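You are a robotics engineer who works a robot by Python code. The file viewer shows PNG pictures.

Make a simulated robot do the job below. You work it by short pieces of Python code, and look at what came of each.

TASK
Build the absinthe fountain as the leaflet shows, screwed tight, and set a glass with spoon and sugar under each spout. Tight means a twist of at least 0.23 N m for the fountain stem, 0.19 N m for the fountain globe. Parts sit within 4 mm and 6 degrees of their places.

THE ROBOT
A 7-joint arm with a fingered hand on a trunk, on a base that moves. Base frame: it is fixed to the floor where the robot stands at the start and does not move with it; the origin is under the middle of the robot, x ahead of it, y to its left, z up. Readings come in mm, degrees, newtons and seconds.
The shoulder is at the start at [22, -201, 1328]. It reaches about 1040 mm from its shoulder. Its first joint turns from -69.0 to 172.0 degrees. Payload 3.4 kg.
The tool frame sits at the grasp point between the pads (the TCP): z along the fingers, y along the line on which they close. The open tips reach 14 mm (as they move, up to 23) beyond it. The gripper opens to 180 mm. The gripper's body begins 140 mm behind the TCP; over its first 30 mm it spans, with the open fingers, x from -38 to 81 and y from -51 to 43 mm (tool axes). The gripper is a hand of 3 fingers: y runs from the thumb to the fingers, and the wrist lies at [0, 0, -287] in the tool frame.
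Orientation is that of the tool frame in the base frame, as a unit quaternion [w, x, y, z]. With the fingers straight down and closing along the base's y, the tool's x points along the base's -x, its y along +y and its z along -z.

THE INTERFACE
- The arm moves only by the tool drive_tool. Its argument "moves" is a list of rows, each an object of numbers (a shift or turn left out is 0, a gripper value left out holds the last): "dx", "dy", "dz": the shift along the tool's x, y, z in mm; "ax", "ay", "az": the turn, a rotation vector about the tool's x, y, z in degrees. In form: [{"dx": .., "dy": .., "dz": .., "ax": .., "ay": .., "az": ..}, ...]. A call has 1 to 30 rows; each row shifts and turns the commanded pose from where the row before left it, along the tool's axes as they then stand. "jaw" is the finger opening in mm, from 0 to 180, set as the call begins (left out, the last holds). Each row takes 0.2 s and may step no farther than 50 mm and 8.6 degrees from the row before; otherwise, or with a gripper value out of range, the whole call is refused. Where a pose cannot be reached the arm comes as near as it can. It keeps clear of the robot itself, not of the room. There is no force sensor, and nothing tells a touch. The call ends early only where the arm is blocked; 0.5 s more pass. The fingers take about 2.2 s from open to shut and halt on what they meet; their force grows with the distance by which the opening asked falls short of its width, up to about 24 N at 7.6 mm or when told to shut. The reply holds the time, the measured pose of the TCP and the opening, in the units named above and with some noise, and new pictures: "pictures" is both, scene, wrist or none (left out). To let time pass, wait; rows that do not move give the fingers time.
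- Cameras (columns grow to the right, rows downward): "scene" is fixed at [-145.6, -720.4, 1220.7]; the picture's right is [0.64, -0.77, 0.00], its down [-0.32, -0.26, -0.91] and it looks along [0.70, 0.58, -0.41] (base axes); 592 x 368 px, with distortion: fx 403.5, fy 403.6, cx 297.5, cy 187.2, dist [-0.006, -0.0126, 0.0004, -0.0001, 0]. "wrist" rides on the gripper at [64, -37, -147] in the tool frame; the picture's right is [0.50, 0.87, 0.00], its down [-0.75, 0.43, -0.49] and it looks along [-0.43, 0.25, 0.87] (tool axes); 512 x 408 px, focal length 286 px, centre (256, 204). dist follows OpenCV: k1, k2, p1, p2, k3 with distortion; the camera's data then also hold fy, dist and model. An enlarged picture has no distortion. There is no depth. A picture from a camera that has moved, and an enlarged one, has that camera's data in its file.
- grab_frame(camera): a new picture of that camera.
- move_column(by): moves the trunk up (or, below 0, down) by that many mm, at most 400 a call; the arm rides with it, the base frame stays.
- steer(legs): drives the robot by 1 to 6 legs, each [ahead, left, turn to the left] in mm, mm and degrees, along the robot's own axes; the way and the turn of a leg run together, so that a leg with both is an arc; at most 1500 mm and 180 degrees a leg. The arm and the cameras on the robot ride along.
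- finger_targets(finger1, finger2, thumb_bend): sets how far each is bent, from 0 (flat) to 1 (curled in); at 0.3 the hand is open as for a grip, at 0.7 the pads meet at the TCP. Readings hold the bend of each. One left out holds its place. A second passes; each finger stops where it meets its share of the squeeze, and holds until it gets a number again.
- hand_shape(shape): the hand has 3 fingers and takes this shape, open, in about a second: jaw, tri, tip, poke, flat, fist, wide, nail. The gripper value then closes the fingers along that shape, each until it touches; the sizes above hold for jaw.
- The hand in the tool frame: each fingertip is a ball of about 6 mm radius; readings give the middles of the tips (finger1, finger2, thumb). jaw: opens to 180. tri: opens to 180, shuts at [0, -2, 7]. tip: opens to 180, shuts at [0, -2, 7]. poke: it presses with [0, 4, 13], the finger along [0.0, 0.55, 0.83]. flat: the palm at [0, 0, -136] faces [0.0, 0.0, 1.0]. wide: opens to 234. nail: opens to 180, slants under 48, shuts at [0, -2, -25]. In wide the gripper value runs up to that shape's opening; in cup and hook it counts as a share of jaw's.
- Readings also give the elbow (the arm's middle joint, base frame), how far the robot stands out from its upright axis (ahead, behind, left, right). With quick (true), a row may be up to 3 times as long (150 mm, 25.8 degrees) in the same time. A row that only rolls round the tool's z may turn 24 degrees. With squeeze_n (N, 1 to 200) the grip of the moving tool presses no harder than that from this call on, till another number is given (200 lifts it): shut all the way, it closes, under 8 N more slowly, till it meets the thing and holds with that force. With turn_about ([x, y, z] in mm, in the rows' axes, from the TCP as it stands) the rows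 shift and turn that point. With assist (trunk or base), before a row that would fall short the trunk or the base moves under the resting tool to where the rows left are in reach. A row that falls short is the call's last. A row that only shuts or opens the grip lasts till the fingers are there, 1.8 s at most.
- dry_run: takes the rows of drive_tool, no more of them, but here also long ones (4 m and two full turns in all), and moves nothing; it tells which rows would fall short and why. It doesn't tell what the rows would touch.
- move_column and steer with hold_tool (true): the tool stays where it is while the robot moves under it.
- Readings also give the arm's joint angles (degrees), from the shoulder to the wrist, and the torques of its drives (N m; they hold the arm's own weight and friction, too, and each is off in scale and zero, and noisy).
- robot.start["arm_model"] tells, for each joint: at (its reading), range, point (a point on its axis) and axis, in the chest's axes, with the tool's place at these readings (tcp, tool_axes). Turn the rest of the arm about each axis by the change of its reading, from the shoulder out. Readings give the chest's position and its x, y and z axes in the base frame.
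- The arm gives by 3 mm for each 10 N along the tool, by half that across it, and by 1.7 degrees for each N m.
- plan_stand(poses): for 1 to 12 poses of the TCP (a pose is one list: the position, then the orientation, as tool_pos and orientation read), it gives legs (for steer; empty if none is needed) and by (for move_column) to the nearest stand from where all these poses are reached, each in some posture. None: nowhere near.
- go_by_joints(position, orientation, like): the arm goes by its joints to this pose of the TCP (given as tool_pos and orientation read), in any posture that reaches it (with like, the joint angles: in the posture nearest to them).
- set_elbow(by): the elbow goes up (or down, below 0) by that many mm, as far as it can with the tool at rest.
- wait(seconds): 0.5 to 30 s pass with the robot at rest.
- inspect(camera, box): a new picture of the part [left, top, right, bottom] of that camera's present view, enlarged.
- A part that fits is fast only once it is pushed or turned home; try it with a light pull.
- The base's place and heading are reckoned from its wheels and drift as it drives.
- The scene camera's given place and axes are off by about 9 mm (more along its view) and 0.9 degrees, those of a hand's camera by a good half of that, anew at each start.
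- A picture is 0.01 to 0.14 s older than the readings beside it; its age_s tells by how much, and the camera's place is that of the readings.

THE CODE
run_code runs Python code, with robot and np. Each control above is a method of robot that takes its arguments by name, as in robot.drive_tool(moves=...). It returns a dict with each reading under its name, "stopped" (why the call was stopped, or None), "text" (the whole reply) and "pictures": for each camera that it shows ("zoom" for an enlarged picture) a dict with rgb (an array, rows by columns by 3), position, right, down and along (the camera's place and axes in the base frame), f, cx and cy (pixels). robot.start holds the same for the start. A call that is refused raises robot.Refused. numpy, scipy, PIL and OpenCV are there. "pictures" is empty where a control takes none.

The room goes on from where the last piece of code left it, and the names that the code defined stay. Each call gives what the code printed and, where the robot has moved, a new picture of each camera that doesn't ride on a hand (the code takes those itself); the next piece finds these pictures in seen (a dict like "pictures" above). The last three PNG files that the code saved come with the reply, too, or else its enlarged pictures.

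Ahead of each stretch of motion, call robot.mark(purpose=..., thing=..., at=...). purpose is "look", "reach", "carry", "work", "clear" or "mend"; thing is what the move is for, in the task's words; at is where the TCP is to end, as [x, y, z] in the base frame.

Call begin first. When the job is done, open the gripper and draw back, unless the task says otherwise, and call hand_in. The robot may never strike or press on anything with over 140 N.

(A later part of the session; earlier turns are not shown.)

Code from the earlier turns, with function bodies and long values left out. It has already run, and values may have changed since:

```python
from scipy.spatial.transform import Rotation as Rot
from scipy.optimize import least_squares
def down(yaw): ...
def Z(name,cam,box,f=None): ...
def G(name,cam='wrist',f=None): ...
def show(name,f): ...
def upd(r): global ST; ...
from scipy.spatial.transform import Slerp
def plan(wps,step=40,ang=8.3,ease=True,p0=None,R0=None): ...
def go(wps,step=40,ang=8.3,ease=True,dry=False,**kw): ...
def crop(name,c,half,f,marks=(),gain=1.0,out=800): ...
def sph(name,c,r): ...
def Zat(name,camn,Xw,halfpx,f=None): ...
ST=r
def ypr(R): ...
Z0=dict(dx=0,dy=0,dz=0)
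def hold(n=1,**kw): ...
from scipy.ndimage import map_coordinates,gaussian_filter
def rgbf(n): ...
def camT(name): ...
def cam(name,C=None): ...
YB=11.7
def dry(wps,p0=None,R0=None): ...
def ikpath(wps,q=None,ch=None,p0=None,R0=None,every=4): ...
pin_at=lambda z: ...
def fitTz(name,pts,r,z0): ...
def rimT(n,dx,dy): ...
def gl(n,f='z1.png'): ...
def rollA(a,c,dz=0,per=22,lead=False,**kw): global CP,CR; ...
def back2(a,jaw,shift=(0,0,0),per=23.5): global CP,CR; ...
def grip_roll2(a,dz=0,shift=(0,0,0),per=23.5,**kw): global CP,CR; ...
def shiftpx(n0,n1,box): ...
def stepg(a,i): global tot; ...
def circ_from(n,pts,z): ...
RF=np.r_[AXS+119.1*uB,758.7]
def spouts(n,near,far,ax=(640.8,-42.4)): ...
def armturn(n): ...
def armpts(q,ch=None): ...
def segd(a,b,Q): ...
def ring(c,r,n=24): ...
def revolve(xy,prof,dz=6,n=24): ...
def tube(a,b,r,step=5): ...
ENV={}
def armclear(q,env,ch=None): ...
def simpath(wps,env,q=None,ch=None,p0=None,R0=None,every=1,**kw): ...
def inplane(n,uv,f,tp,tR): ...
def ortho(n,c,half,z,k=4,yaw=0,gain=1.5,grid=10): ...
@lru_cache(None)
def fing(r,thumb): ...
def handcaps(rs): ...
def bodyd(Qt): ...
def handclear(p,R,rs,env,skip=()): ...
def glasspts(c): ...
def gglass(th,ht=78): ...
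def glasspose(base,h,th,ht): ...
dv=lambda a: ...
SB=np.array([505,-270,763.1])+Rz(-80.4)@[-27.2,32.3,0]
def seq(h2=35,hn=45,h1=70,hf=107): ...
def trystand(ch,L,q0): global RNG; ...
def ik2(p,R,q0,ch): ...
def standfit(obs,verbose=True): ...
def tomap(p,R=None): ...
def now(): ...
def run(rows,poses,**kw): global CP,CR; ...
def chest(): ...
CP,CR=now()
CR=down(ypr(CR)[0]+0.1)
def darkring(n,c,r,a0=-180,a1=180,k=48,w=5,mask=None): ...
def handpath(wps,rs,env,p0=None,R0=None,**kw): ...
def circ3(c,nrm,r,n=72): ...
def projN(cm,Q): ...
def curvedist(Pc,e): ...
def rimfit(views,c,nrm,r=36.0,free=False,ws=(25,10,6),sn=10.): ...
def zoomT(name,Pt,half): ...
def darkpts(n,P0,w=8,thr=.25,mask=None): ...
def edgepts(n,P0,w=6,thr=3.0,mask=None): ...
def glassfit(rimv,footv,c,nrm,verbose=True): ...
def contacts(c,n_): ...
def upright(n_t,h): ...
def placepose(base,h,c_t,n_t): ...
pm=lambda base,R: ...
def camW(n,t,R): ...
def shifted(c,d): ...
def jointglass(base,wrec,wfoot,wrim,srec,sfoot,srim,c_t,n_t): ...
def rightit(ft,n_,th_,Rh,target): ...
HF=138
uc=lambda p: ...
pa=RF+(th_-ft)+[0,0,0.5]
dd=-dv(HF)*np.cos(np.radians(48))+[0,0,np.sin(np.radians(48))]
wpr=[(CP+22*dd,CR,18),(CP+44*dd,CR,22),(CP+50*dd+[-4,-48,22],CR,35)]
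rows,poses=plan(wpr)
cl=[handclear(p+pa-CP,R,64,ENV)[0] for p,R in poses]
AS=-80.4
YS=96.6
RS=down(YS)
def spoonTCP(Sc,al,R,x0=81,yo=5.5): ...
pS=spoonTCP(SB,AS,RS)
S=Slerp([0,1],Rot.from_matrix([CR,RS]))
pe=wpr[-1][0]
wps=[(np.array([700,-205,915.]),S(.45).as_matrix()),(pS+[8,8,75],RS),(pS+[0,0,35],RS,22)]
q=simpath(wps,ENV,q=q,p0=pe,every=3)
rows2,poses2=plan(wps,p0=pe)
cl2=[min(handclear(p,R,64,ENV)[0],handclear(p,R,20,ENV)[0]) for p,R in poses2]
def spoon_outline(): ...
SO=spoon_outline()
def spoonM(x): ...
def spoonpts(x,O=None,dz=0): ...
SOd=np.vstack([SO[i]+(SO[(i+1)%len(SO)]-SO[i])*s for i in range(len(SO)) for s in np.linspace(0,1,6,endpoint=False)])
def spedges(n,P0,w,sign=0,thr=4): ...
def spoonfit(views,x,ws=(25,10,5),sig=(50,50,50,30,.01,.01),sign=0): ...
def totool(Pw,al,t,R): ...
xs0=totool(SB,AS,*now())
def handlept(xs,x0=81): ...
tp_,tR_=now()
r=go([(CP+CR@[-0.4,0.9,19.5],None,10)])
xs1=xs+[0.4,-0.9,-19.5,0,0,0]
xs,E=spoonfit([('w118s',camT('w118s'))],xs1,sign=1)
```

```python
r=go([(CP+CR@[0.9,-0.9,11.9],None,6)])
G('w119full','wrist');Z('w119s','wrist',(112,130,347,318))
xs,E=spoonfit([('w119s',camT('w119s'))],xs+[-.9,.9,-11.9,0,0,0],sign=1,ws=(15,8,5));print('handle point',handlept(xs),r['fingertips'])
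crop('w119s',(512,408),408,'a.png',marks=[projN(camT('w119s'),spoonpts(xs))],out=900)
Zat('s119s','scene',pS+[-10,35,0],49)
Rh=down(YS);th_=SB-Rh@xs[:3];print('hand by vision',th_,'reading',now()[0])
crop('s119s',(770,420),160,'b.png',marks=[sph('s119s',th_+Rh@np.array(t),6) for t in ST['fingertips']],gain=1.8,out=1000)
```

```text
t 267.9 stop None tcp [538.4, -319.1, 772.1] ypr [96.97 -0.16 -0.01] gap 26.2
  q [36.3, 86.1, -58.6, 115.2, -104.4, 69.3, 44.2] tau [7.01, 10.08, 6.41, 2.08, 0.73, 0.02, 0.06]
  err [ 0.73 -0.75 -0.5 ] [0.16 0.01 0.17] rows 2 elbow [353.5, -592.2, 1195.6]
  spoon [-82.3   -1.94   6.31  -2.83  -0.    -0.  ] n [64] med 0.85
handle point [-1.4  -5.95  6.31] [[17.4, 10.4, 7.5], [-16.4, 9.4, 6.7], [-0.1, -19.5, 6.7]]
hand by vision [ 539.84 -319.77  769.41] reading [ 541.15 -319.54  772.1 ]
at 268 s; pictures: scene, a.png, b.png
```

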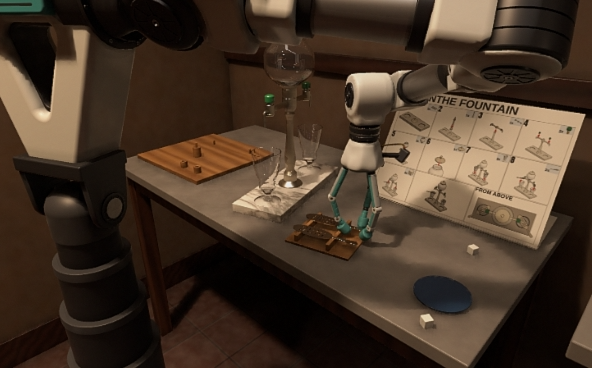

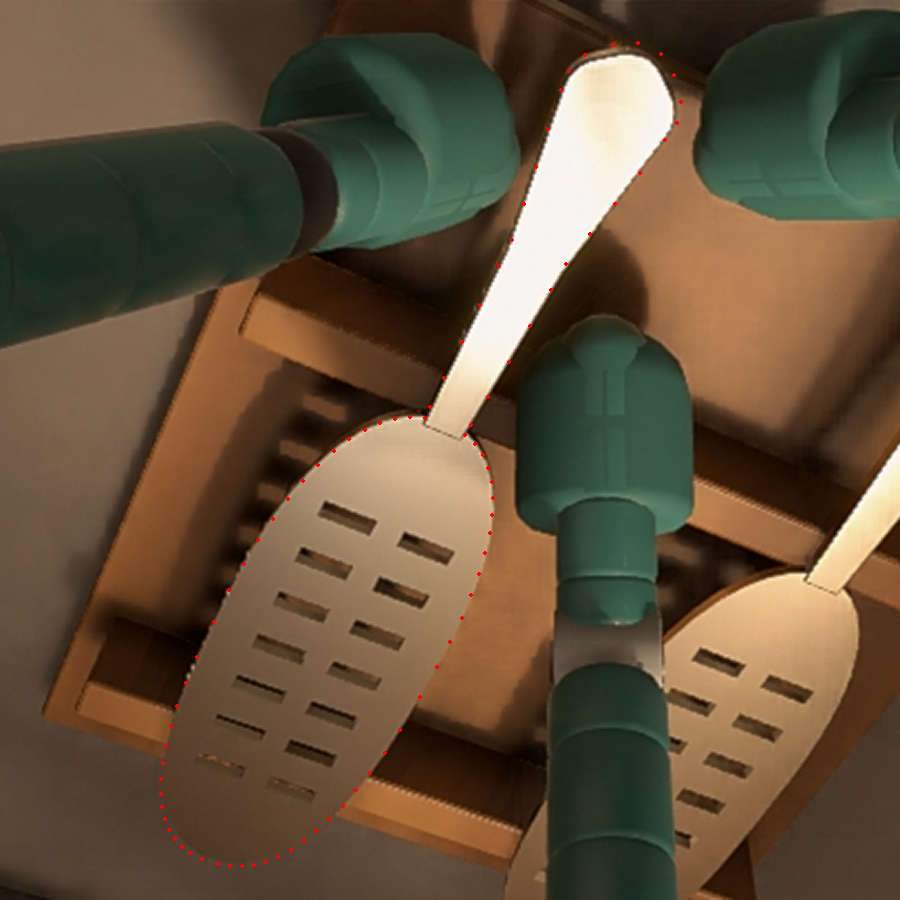

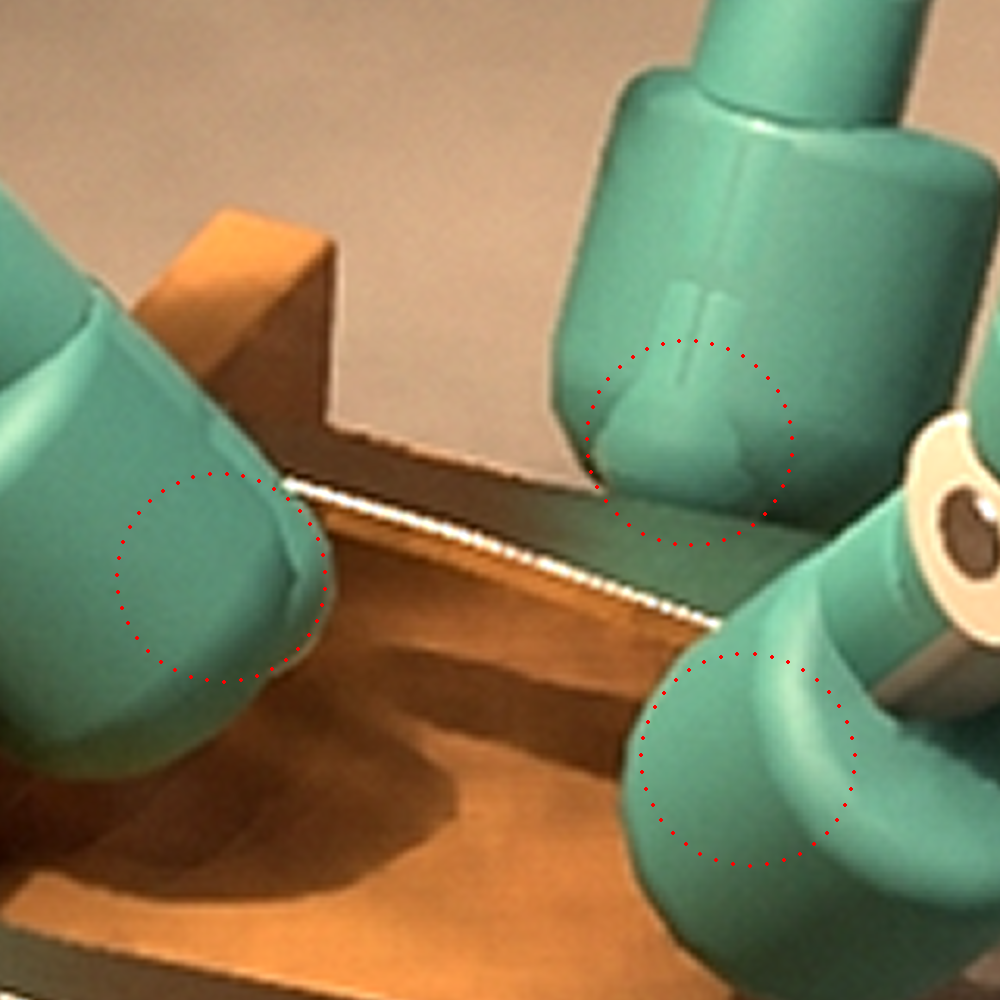

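```python
r=hold(1,jaw=0,squeeze_n=7)
G('w120full','wrist');Z('w120s','wrist',(112,130,347,318))
xs2,E=spoonfit([('w120s',camT('w120s'))],xs+[0,1,0,0,0,0],sign=1,ws=(50,25,10,5));print('handle point',handlept(xs2),r['fingertips'])
crop('w120s',(512,408),408,'a.png',marks=[projN(camT('w120s'),spoonpts(xs2))],out=900)
Zat('s120s','scene',pS+[-10,35,0],49,'b.png')
```

```text
t 268.9 stop None tcp [538.4, -319.2, 772.2] ypr [96.97 -0.16 -0.01] gap 13.3
  q [36.2, 86.2, -58.6, 115.2, -104.4, 69.3, 44.2] tau [7.24, 10.23, 6.22, 2.27, 0.82, 0.12, 0.1]
  tips [[6.0, 4.8, 8.0], [-9.9, 6.5, 6.9], [0.4, -18.0, 7.7]]
  spoon [-82.44  -0.67   6.35  -4.18  -0.    -0.  ] n [58] med 0.8
handle point [-1.66 -6.58  6.35] [[6.0, 4.8, 8.0], [-9.9, 6.5, 6.9], [0.4, -18.0, 7.7]]
at 269 s; pictures: scene, a.png, b.png
```

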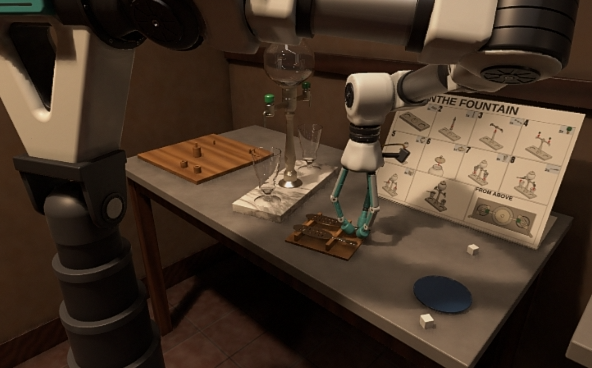

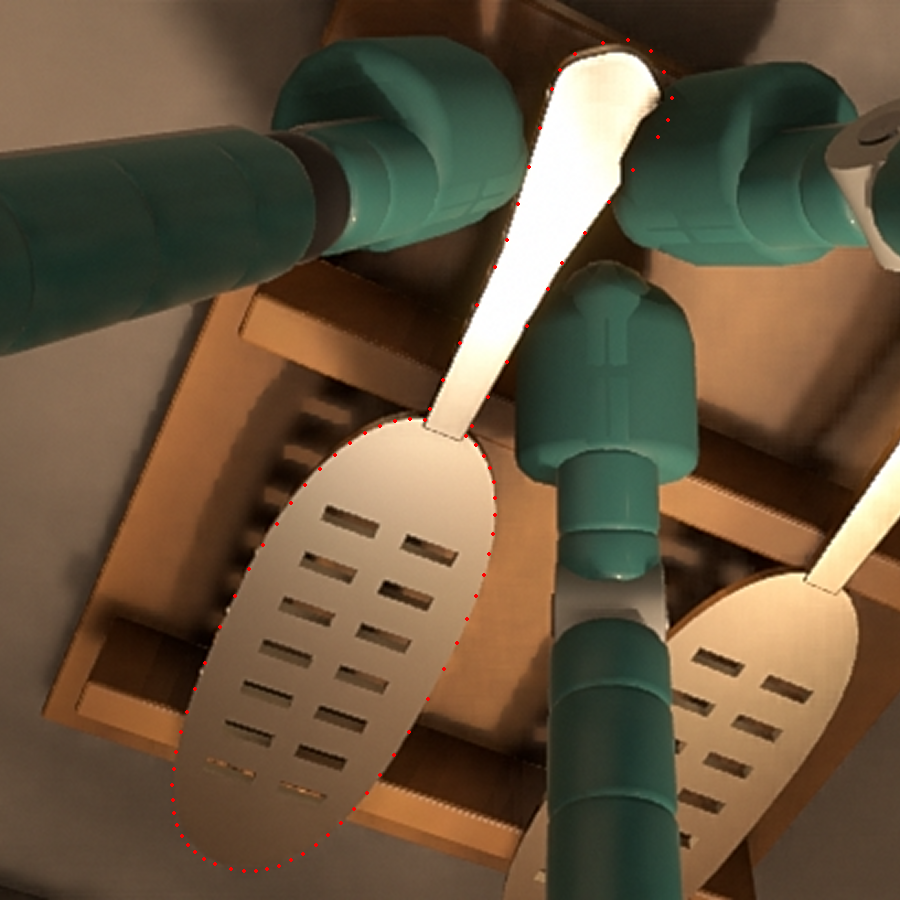

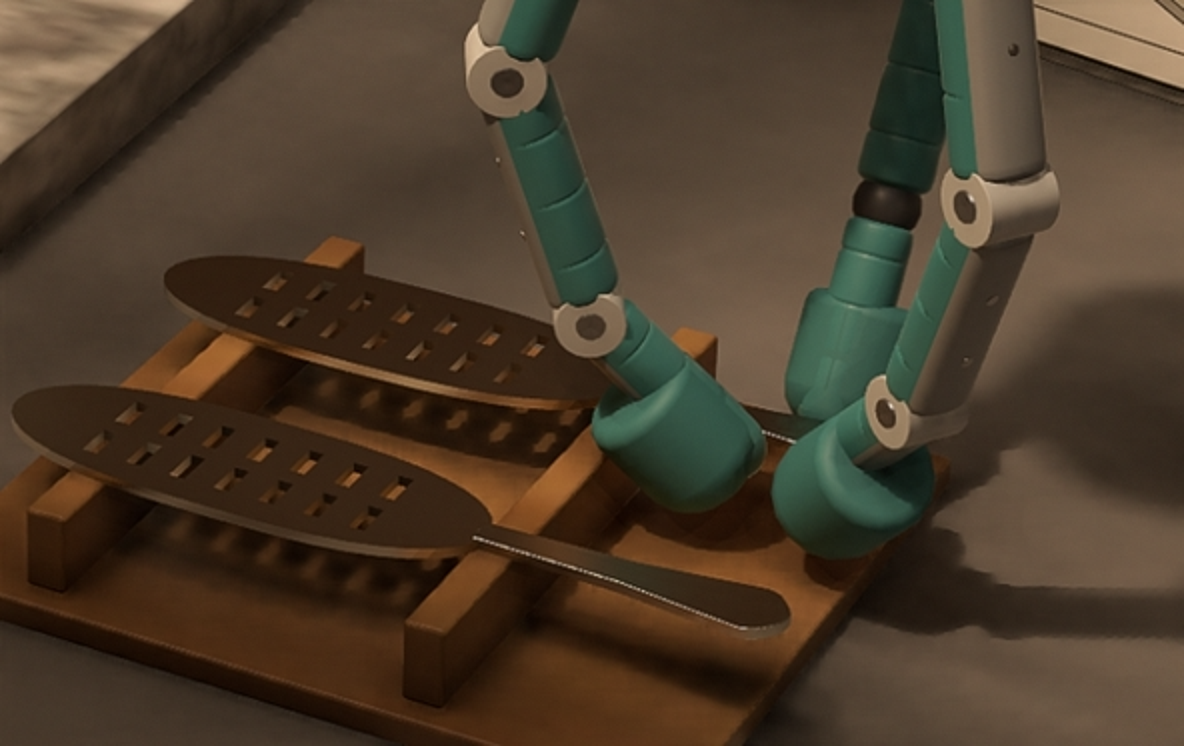

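```python
pSF=np.r_[(RF+82*dv(-33.3))[:2],900]
robot.mark(purpose='carry',thing='spoon',at=[float(x) for x in pSF])
rows,poses=plan([(CP+[0,0,12],None,4)],ease=False)
r=run([dict(Z0)]*3+rows,[(CP.copy(),CR.copy())]*3+poses,jaw=0,squeeze_n=14);print(r['fingertips'])
G('w121full','wrist');Z('w121s','wrist',(112,130,347,318))
xs3,E=spoonfit([('w121s',camT('w121s'))],xs2,sign=1,ws=(50,25,10,5),sig=(50,50,50,30,20,5));print('handle point',handlept(xs3))
crop('w121s',(512,408),408,'a.png',marks=[projN(camT('w121s'),spoonpts(xs3))],out=900)
Zat('s121s','scene',pS+[-10,35,0],49,'b.png')
```

```text
t 270.6 stop None tcp [538.0, -319.4, 784.2] ypr [96.97 -0.16 -0.01] gap 12.4
  q [36.8, 87.2, -57.8, 116.2, -103.2, 70.3, 44.0] tau [7.78, 10.25, 6.62, 2.04, 0.92, 0.27, 0.03]
  err [ 0.33 -1.05 -0.4 ] [0.16 0.01 0.17] rows 6 elbow [352.3, -594.0, 1201.5]
[[3.1, 4.0, 5.4], [-5.2, 4.1, 5.0], [0.0, -15.5, 6.8]]
  spoon [-84.04  -3.89  20.11  -0.98   6.91   0.41] n [45] med 0.59
handle point [-3.64 -5.26 10.36]
at 271 s; pictures: scene, a.png, b.png
```

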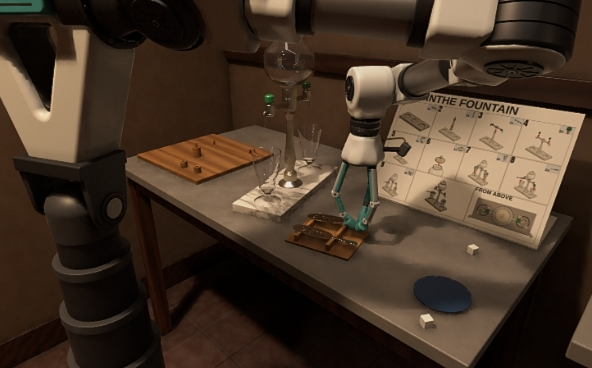

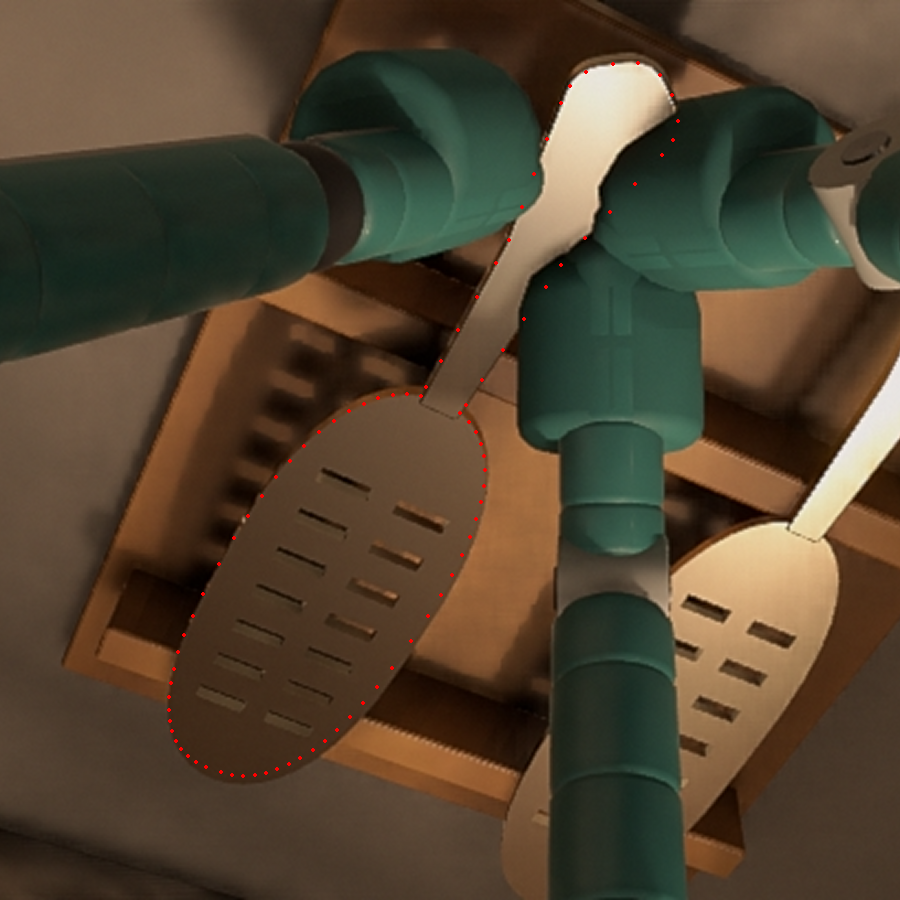

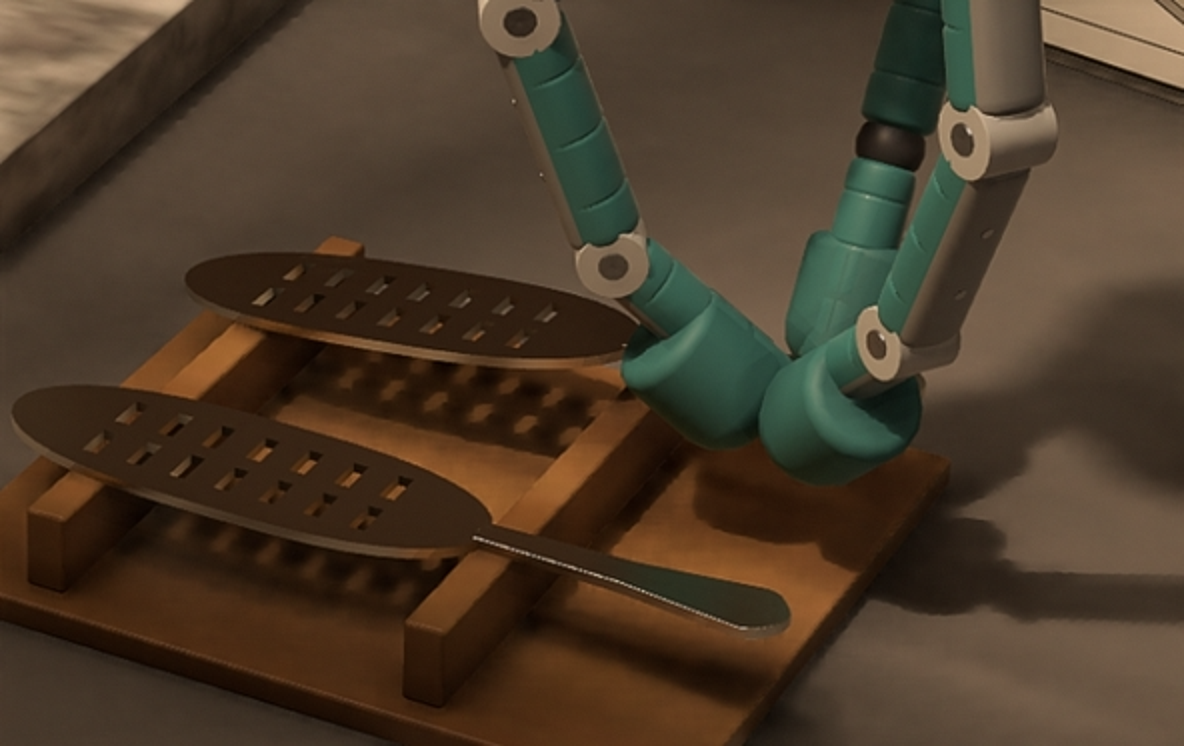

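```python
robot.mark(purpose='mend',thing='spoon',at=[float(x) for x in CP-[0,0,12]])
r=go([(CP-[0,0,12.3],None,6)])
bend=lambda r_:0.3+(96-r_)/225
r=robot.finger_targets(finger1=bend(19.5),finger2=bend(19.5));upd(r);print(r['fingertips'],r['bend'])
G('w122full','wrist');Z('w122s','wrist',(112,130,347,318))
xs,E=spoonfit([('w122s',camT('w122s'))],xs2,sign=1,ws=(50,25,10,5));print('handle point',handlept(xs))
crop('w122s',(512,408),408,'a.png',marks=[projN(camT('w122s'),spoonpts(xs))],out=900)
Zat('s122s','scene',pS+[-10,35,0],49,'b.png')
```

```text
t 271.7 stop None tcp [538.0, -320.9, 772.8] ypr [96.97 -0.16 -0.01] gap 11.7
  q [36.1, 86.6, -58.3, 115.5, -104.1, 69.3, 44.1] tau [6.95, 10.2, 6.33, 1.72, 0.86, 0.05, 0.01]
  err [ 0.32 -2.55  0.5 ] [0.16 0.01 0.17] rows 4 elbow [352.5, -592.7, 1198.9]
t 272.8 stop None tcp [538.0, -320.9, 772.8] ypr [96.97 -0.16 -0.01] gap 16.9
  q [36.1, 86.6, -58.3, 115.5, -104.1, 69.3, 44.1] tau [7.51, 9.91, 6.48, 1.78, 0.78, 0.16, 0.05]
[[17.5, 11.5, 7.1], [-18.4, 9.8, 7.2], [-0.1, -15.9, 7.1]] [0.64, 0.64, 0.65]
  spoon [-80.37  -1.     8.19  -2.39  -0.    -0.  ] n [61] med 0.8
handle point [ 0.56 -4.38  8.19]
at 273 s; pictures: scene, a.png, b.png
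```

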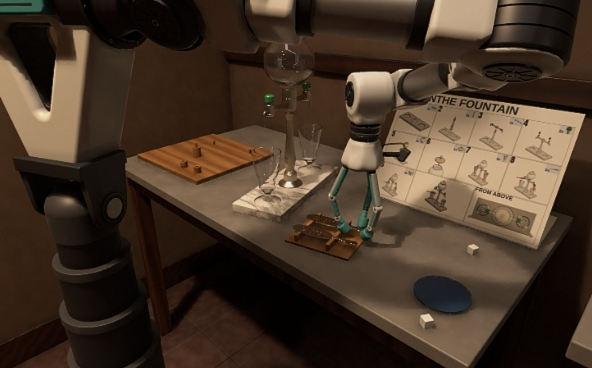

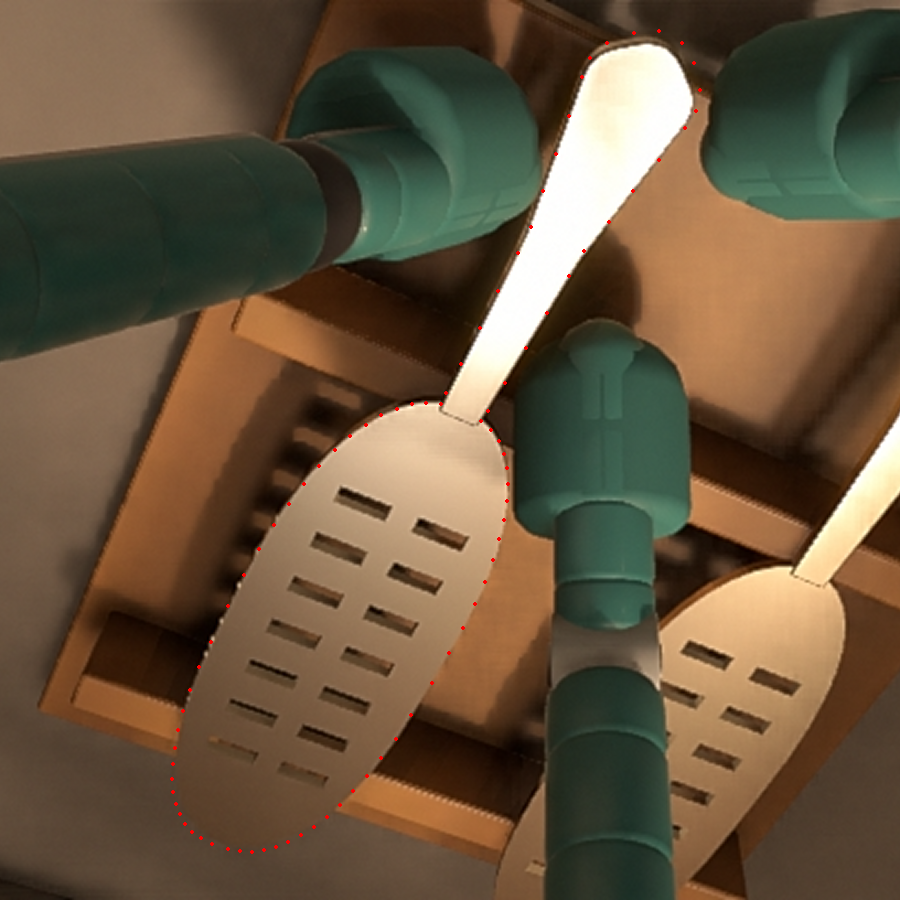

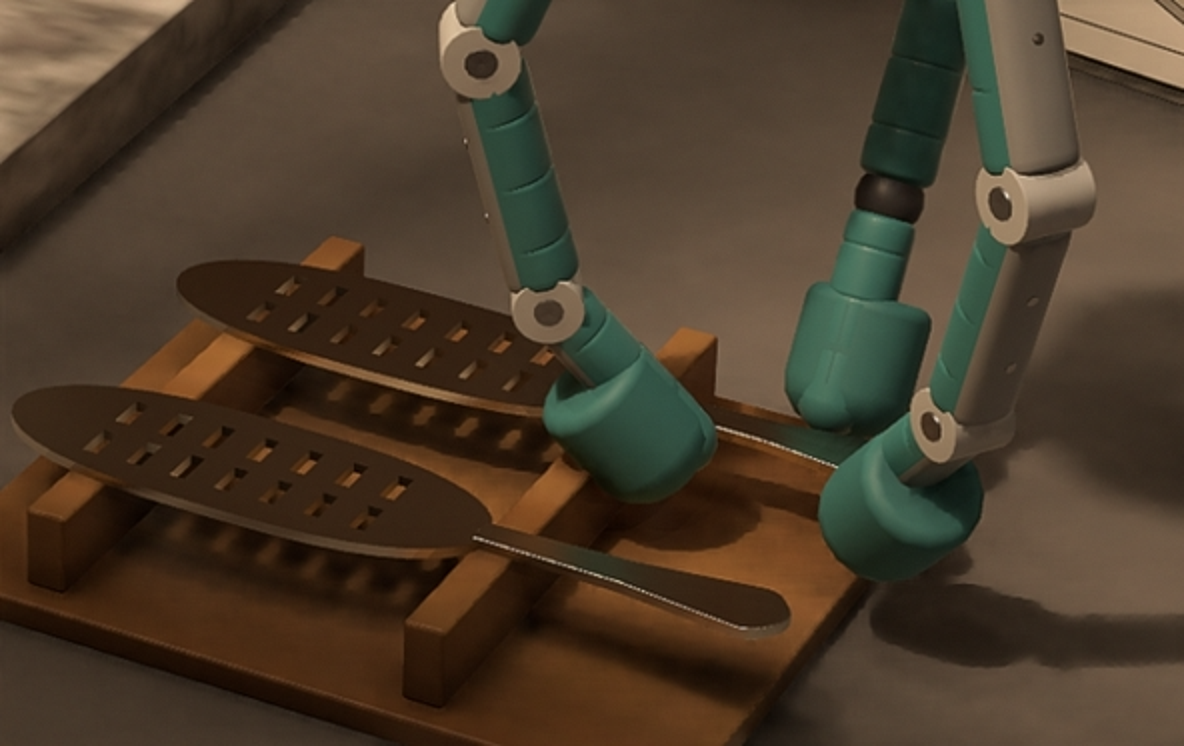

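```python
r=go([(CP+CR@[0.0,-1.3,2.3],None,4)],ease=False)
G('w123full','wrist');Z('w123s','wrist',(112,130,347,318))
xs,E=spoonfit([('w123s',camT('w123s'))],xs+[0,1.3,-2.3,0,0,0],sign=1,ws=(20,10,5));print('handle point',handlept(xs))
assert 5<xs[2]<7
r=robot.finger_targets(thumb_bend=0.71);upd(r);print(r['fingertips'],r['bend'])
G('w124full','wrist');Z('w124s','wrist',(112,130,347,318))
xs2,E=spoonfit([('w124s',camT('w124s'))],xs+[0,2,0,0,0,0],sign=1,ws=(50,25,10,5));print('handle point',handlept(xs2))
crop('w124s',(512,408),408,'a.png',marks=[projN(camT('w124s'),spoonpts(xs2))],out=900)
Zat('s124s','scene',pS+[-10,35,0],49,'b.png')
```

```text
t 273.4 stop None tcp [539.7, -318.9, 770.3] ypr [96.97 -0.16 -0.01] gap 15.6
  q [36.1, 86.0, -58.3, 115.0, -104.3, 69.4, 44.0] tau [7.71, 9.64, 6.47, 2.0, 0.68, 0.22, 0.09]
  err [ 0.74 -0.71  0.3 ] [0.16 0.01 0.17] rows 1 elbow [354.9, -593.3, 1196.2]
  spoon [-79.1    1.05   5.72  -2.83  -0.    -0.  ] n [55] med 0.81
handle point [ 1.8  -2.95  5.72]
t 274.5 stop None tcp [539.8, -319.1, 770.4] ypr [96.97 -0.16 -0.01] gap 11.2
  q [36.1, 86.1, -58.3, 115.0, -104.3, 69.4, 44.1] tau [6.83, 9.63, 6.29, 2.17, 0.71, 0.14, 0.08]
[[17.5, 12.2, 8.1], [-17.7, 13.2, 7.8], [-0.2, -7.8, 8.3]] [0.63, 0.63, 0.7]
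  spoon [-77.53   8.08   4.58  -4.68  -0.    -0.  ] n [46] med 0.54
handle point [3.2  1.47 4.58]
at 275 s; pictures: scene, a.png, b.png
```

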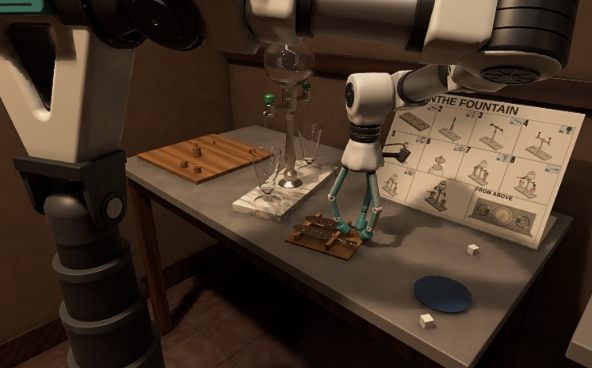

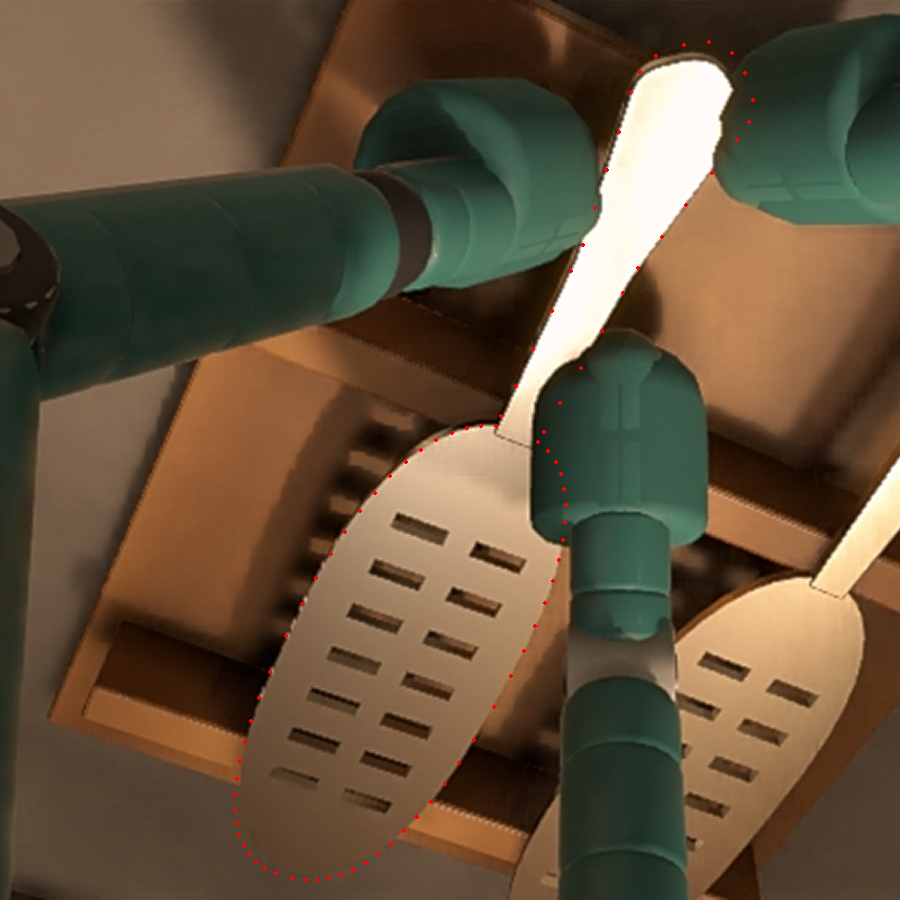

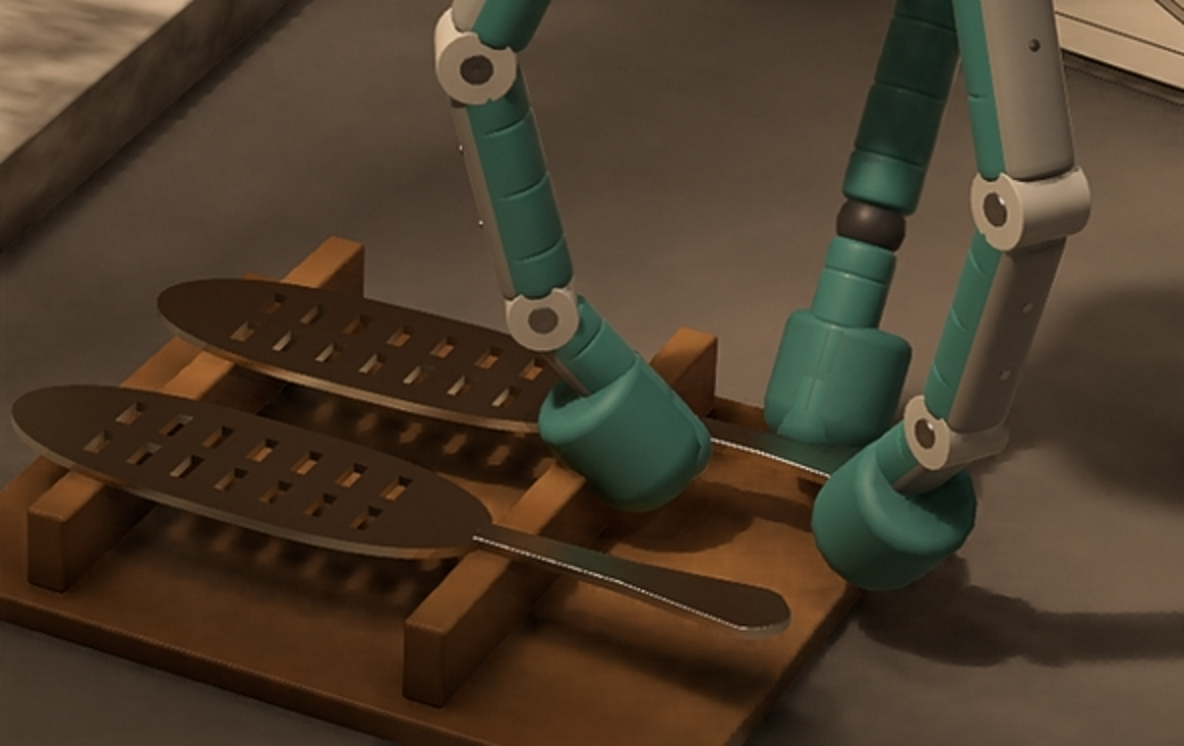

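```python
robot.mark(purpose='carry',thing='spoon',at=[float(x) for x in pSF])
r=go([(CP+[0,0,14],None,5)]);print(r['fingertips'],r['bend'])
G('w125full','wrist');Z('w125s','wrist',(112,130,347,318))
print(shiftpx('w124s','w125s',(400,430,580,760)))
Zat('s125s','scene',pS+[-10,35,0],49,'b.png');show('w125s','a.png')
```

```text
t 275.7 stop None tcp [537.5, -319.5, 783.8] ypr [96.97 -0.16 -0.01] gap 11.2
  q [36.7, 87.0, -57.5, 116.2, -103.3, 70.5, 44.2] tau [7.65, 10.1, 6.53, 2.17, 0.9, 0.11, 0.09]
  err [-1.46 -1.3  -0.2 ] [0.16 0.01 0.17] rows 4 elbow [350.9, -592.2, 1202.4]
[[17.5, 12.2, 8.1], [-16.6, 12.4, 7.0], [-0.2, -8.1, 8.2]] [0.63, 0.64, 0.7]
(array([ 1.08, -3.25], dtype=float32), 0.854)
at 276 s; pictures: scene, b.png, a.png
```

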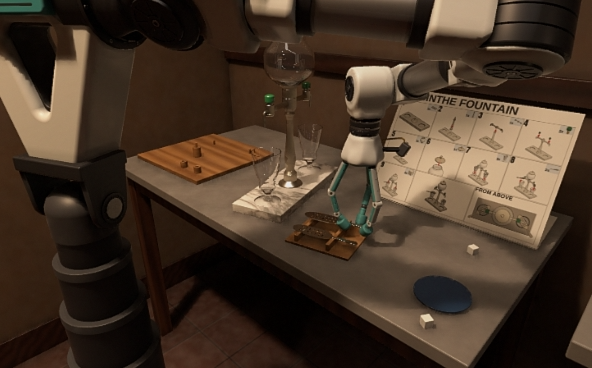

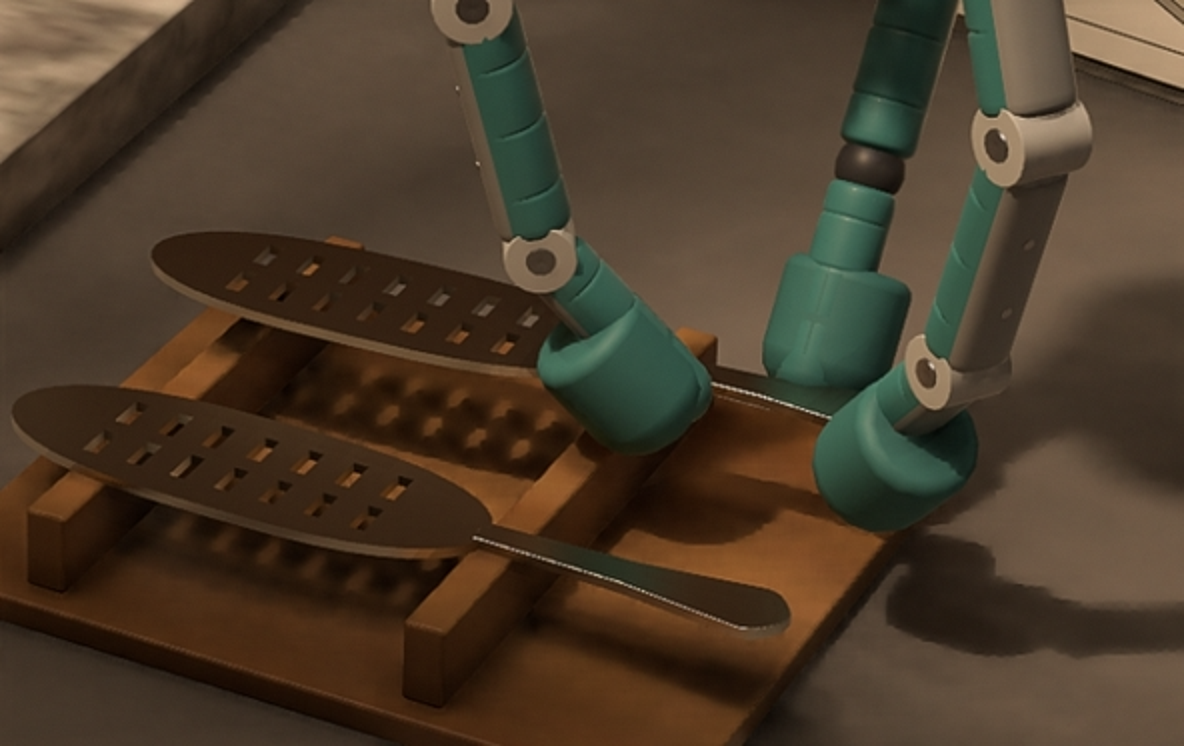

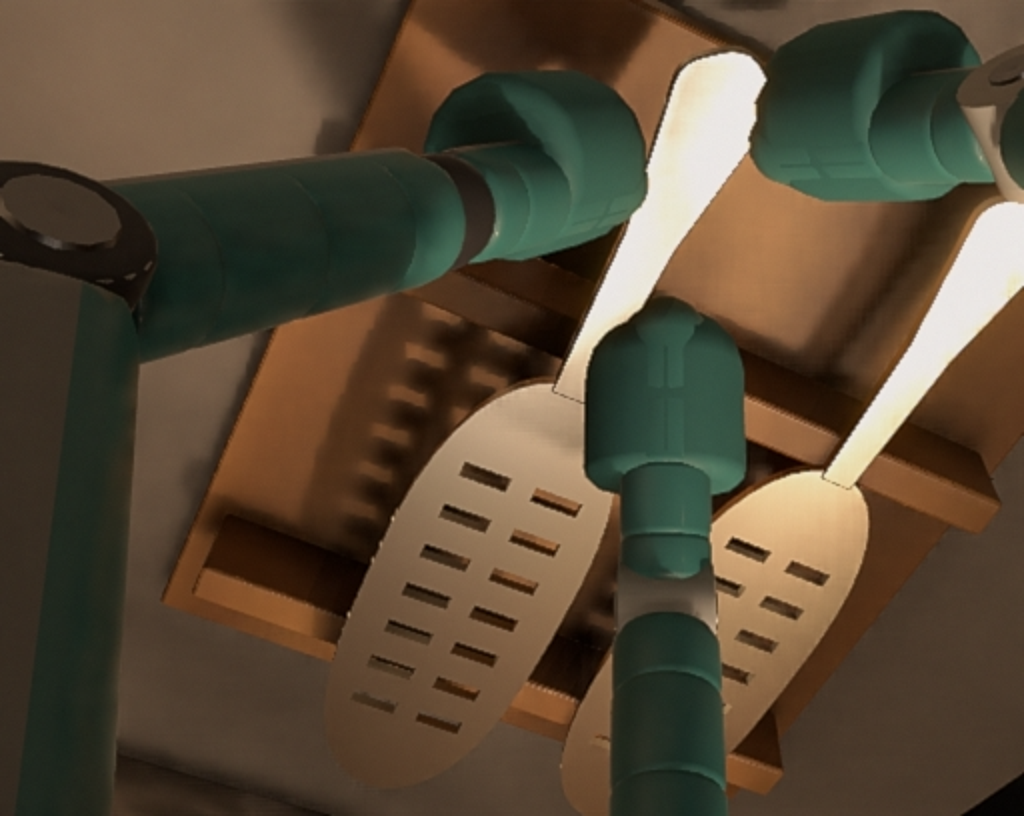

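```python
SLOT=np.array([[x,y] for x in np.arange(27,-28,-9.) for y in(-6,6)])
def slotpts(n,P0,w=14):
    im=rgbf(n).sum(2).astype(float);out=[]
    for q in P0:
        out.append(q)
    return np.array(out)
sl=np.array([(485,476),(556,501),(465,517),(534,541),(445,557),(514,580),(427,595),(494,617),(409,631),(474,653),(391,666),(456,687),(374,701),(438,722)])
ss=np.array([(527,317),(504,345),(485,307),(459,334),(439,297),(413,324),(395,287),(368,313),(352,276),(323,303),(310,267),(281,292),(265,257),(238,282)])
def slotfit(n,pts,x,sig=(50,50,50,30,10,5),extra=None):
    x0=np.array(x,float);cm=camT(n)
    def f(y):
        r=[(projN(cm,spoonpts(y,SLOT))-pts).ravel()]
        if extra is not None: r.append(curvedist(projN(cm,spoonpts(y,SOd)),extra))
        return np.r_[np.concatenate(r),(y-x0)/np.array(sig)]
    s=least_squares(f,x0,loss='soft_l1');print('  slots',s.x.round(2),'med',np.median(np.abs(s.fun)).round(2));return s.x
xh=slotfit('w125s',sl,xs2);print(handlept(xh))
xh=slotfit('w125s',sl,np.r_[xs2[:2],7.4,xs2[3],1.0,0],sig=(50,50,.3,30,.3,.5));print(handlept(xh))
def spoonplace(target,al,xh):
    R=down(al-180+xh[3]);return np.array(target,float)-R@xh[:3],R
ALF=YB-45;ALN=YB+225
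pSF,RSF=spoonplace(np.r_[RF[:2],894.5],ALF,xh);print(pSF,ypr(RSF))
wpc=[(CP+[8,-3,45],None,20),(np.array([690,-245,915.]),down(118)),(np.array([800,-120,922.]),down(138)),(pSF+[0,0,18],RSF,25)]
q=simpath(wpc,ENV,every=3);rows,poses=plan(wpc);cl=[handclear(p,R,[21,21,8],ENV)[0] for p,R in poses];print(cl)
allp=np.vstack(list(ENV.values()));from scipy.spatial import cKDTree
KD=cKDTree(allp);print([round(KD.query(spoonpts(xh)@R.T+p)[0].min()) for p,R in poses])
print(robot.dry_run(moves=rows)['text'][:40])
```

```text
slots [-79.83   9.25   9.3   -5.13   0.11  -0.09] med 0.22
[0.85 2.01 9.15]
  slots [-78.25   8.7    7.48  -5.27   0.9   -0.02] med 0.31
[2.4  1.27 6.21]
[824.53 -59.73 901.98] [141.43   0.     0.  ]
   0 [ 542. -320.  794.] [  35.   88.  -59.  115. -102.   70.   43.] elbow [ 352. -593. 1205.] e 0.0 (187, 'wrist', 'globe')
   3 [ 569. -315.  854.] [ 41.  88. -54. 114. -97.  78.  35.] elbow [ 356. -592. 1210.] e 0.0 (172, 'wrist', 'globe')
   6 [ 674. -257.  912.] [  55.   69.  -51.   97. -101.   97.   18.] elbow [ 439. -526. 1149.] e 0.0 (108, 'wrist', 'globe')
   9 [ 762. -174.  921.] [  66.   51.  -55.   77. -108.  102.    0.] elbow [ 512. -426. 1131.] e 0.0 (68, 'wrist', 'globe')
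   12 [814. -92. 922.] [  73.   36.  -58.   59. -113.  101.  -13.] elbow [ 550. -331. 1139.] e 0.0 (67, 'wrist', 'globe')
   14 [825. -60. 920.] [  75.   31.  -59.   53. -114.  100.  -15.] elbow [ 558. -297. 1143.] e 0.0 (67, 'fore2', 'globe')
  min (65, 'wrist', 'globe', 10)
[np.float64(163.3), np.float64(162.3), np.float64(162.5), np.float64(161.2), np.float64(157.4), np.float64(136.2), np.float64(112.5), np.float64(95.9), np.float64(82.1), np.float64(73.1), np.float64(63.8), np.float64(57.2), np.float64(40.8), np.float64(28.3), np.float64(22.4)]
[102, 109, 105, 98, 85, 78, 81, 78, 57, 43, 34, 22, 21, 21, 20]
every row is in reach
fingertips at the
at 276 s; pictures: scene
```

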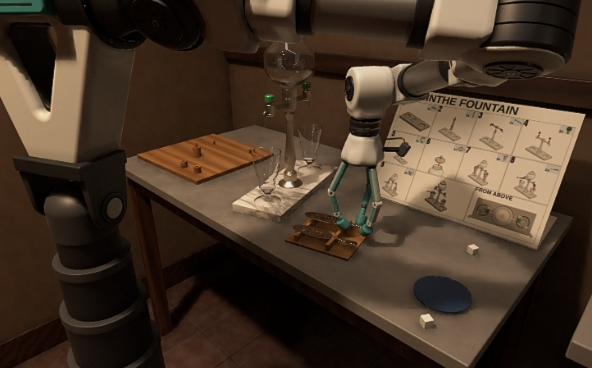

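```python
robot.mark(purpose='carry',thing='spoon',at=[float(x) for x in pSF])
wpc=[(CP+[8,-3,45],None,20),(np.array([690,-245,918.]),down(118),36),(np.array([800,-120,928.]),down(138),36),(pSF+[0,0,22],RSF,22)]
r=go(wpc);print(r['fingertips'])
G('w126full','wrist','a.png');Z('w126s','wrist',(140,130,375,318),'b.png');Zat('s126s','scene',RF+[20,-15,145],49,'c.png')
```

```text
t 279.4 stop None tcp [821.2, -59.9, 924.0] ypr [141.57   0.     0.36] gap 11.1
  q [77.3, 31.0, -57.2, 54.1, -115.9, 101.7, -14.7] tau [21.16, 1.29, 5.89, 4.05, 0.87, -0.04, 0.15]
  err [ 0.33 -1.62  0.02] [-0.29  0.22 -0.07] rows 16 elbow [557.9, -296.4, 1159.1]
[[17.8, 11.3, 7.6], [-16.6, 12.4, 7.0], [-0.4, -7.1, 8.5]]
at 279 s; pictures: scene, a.png, b.png, c.png
```

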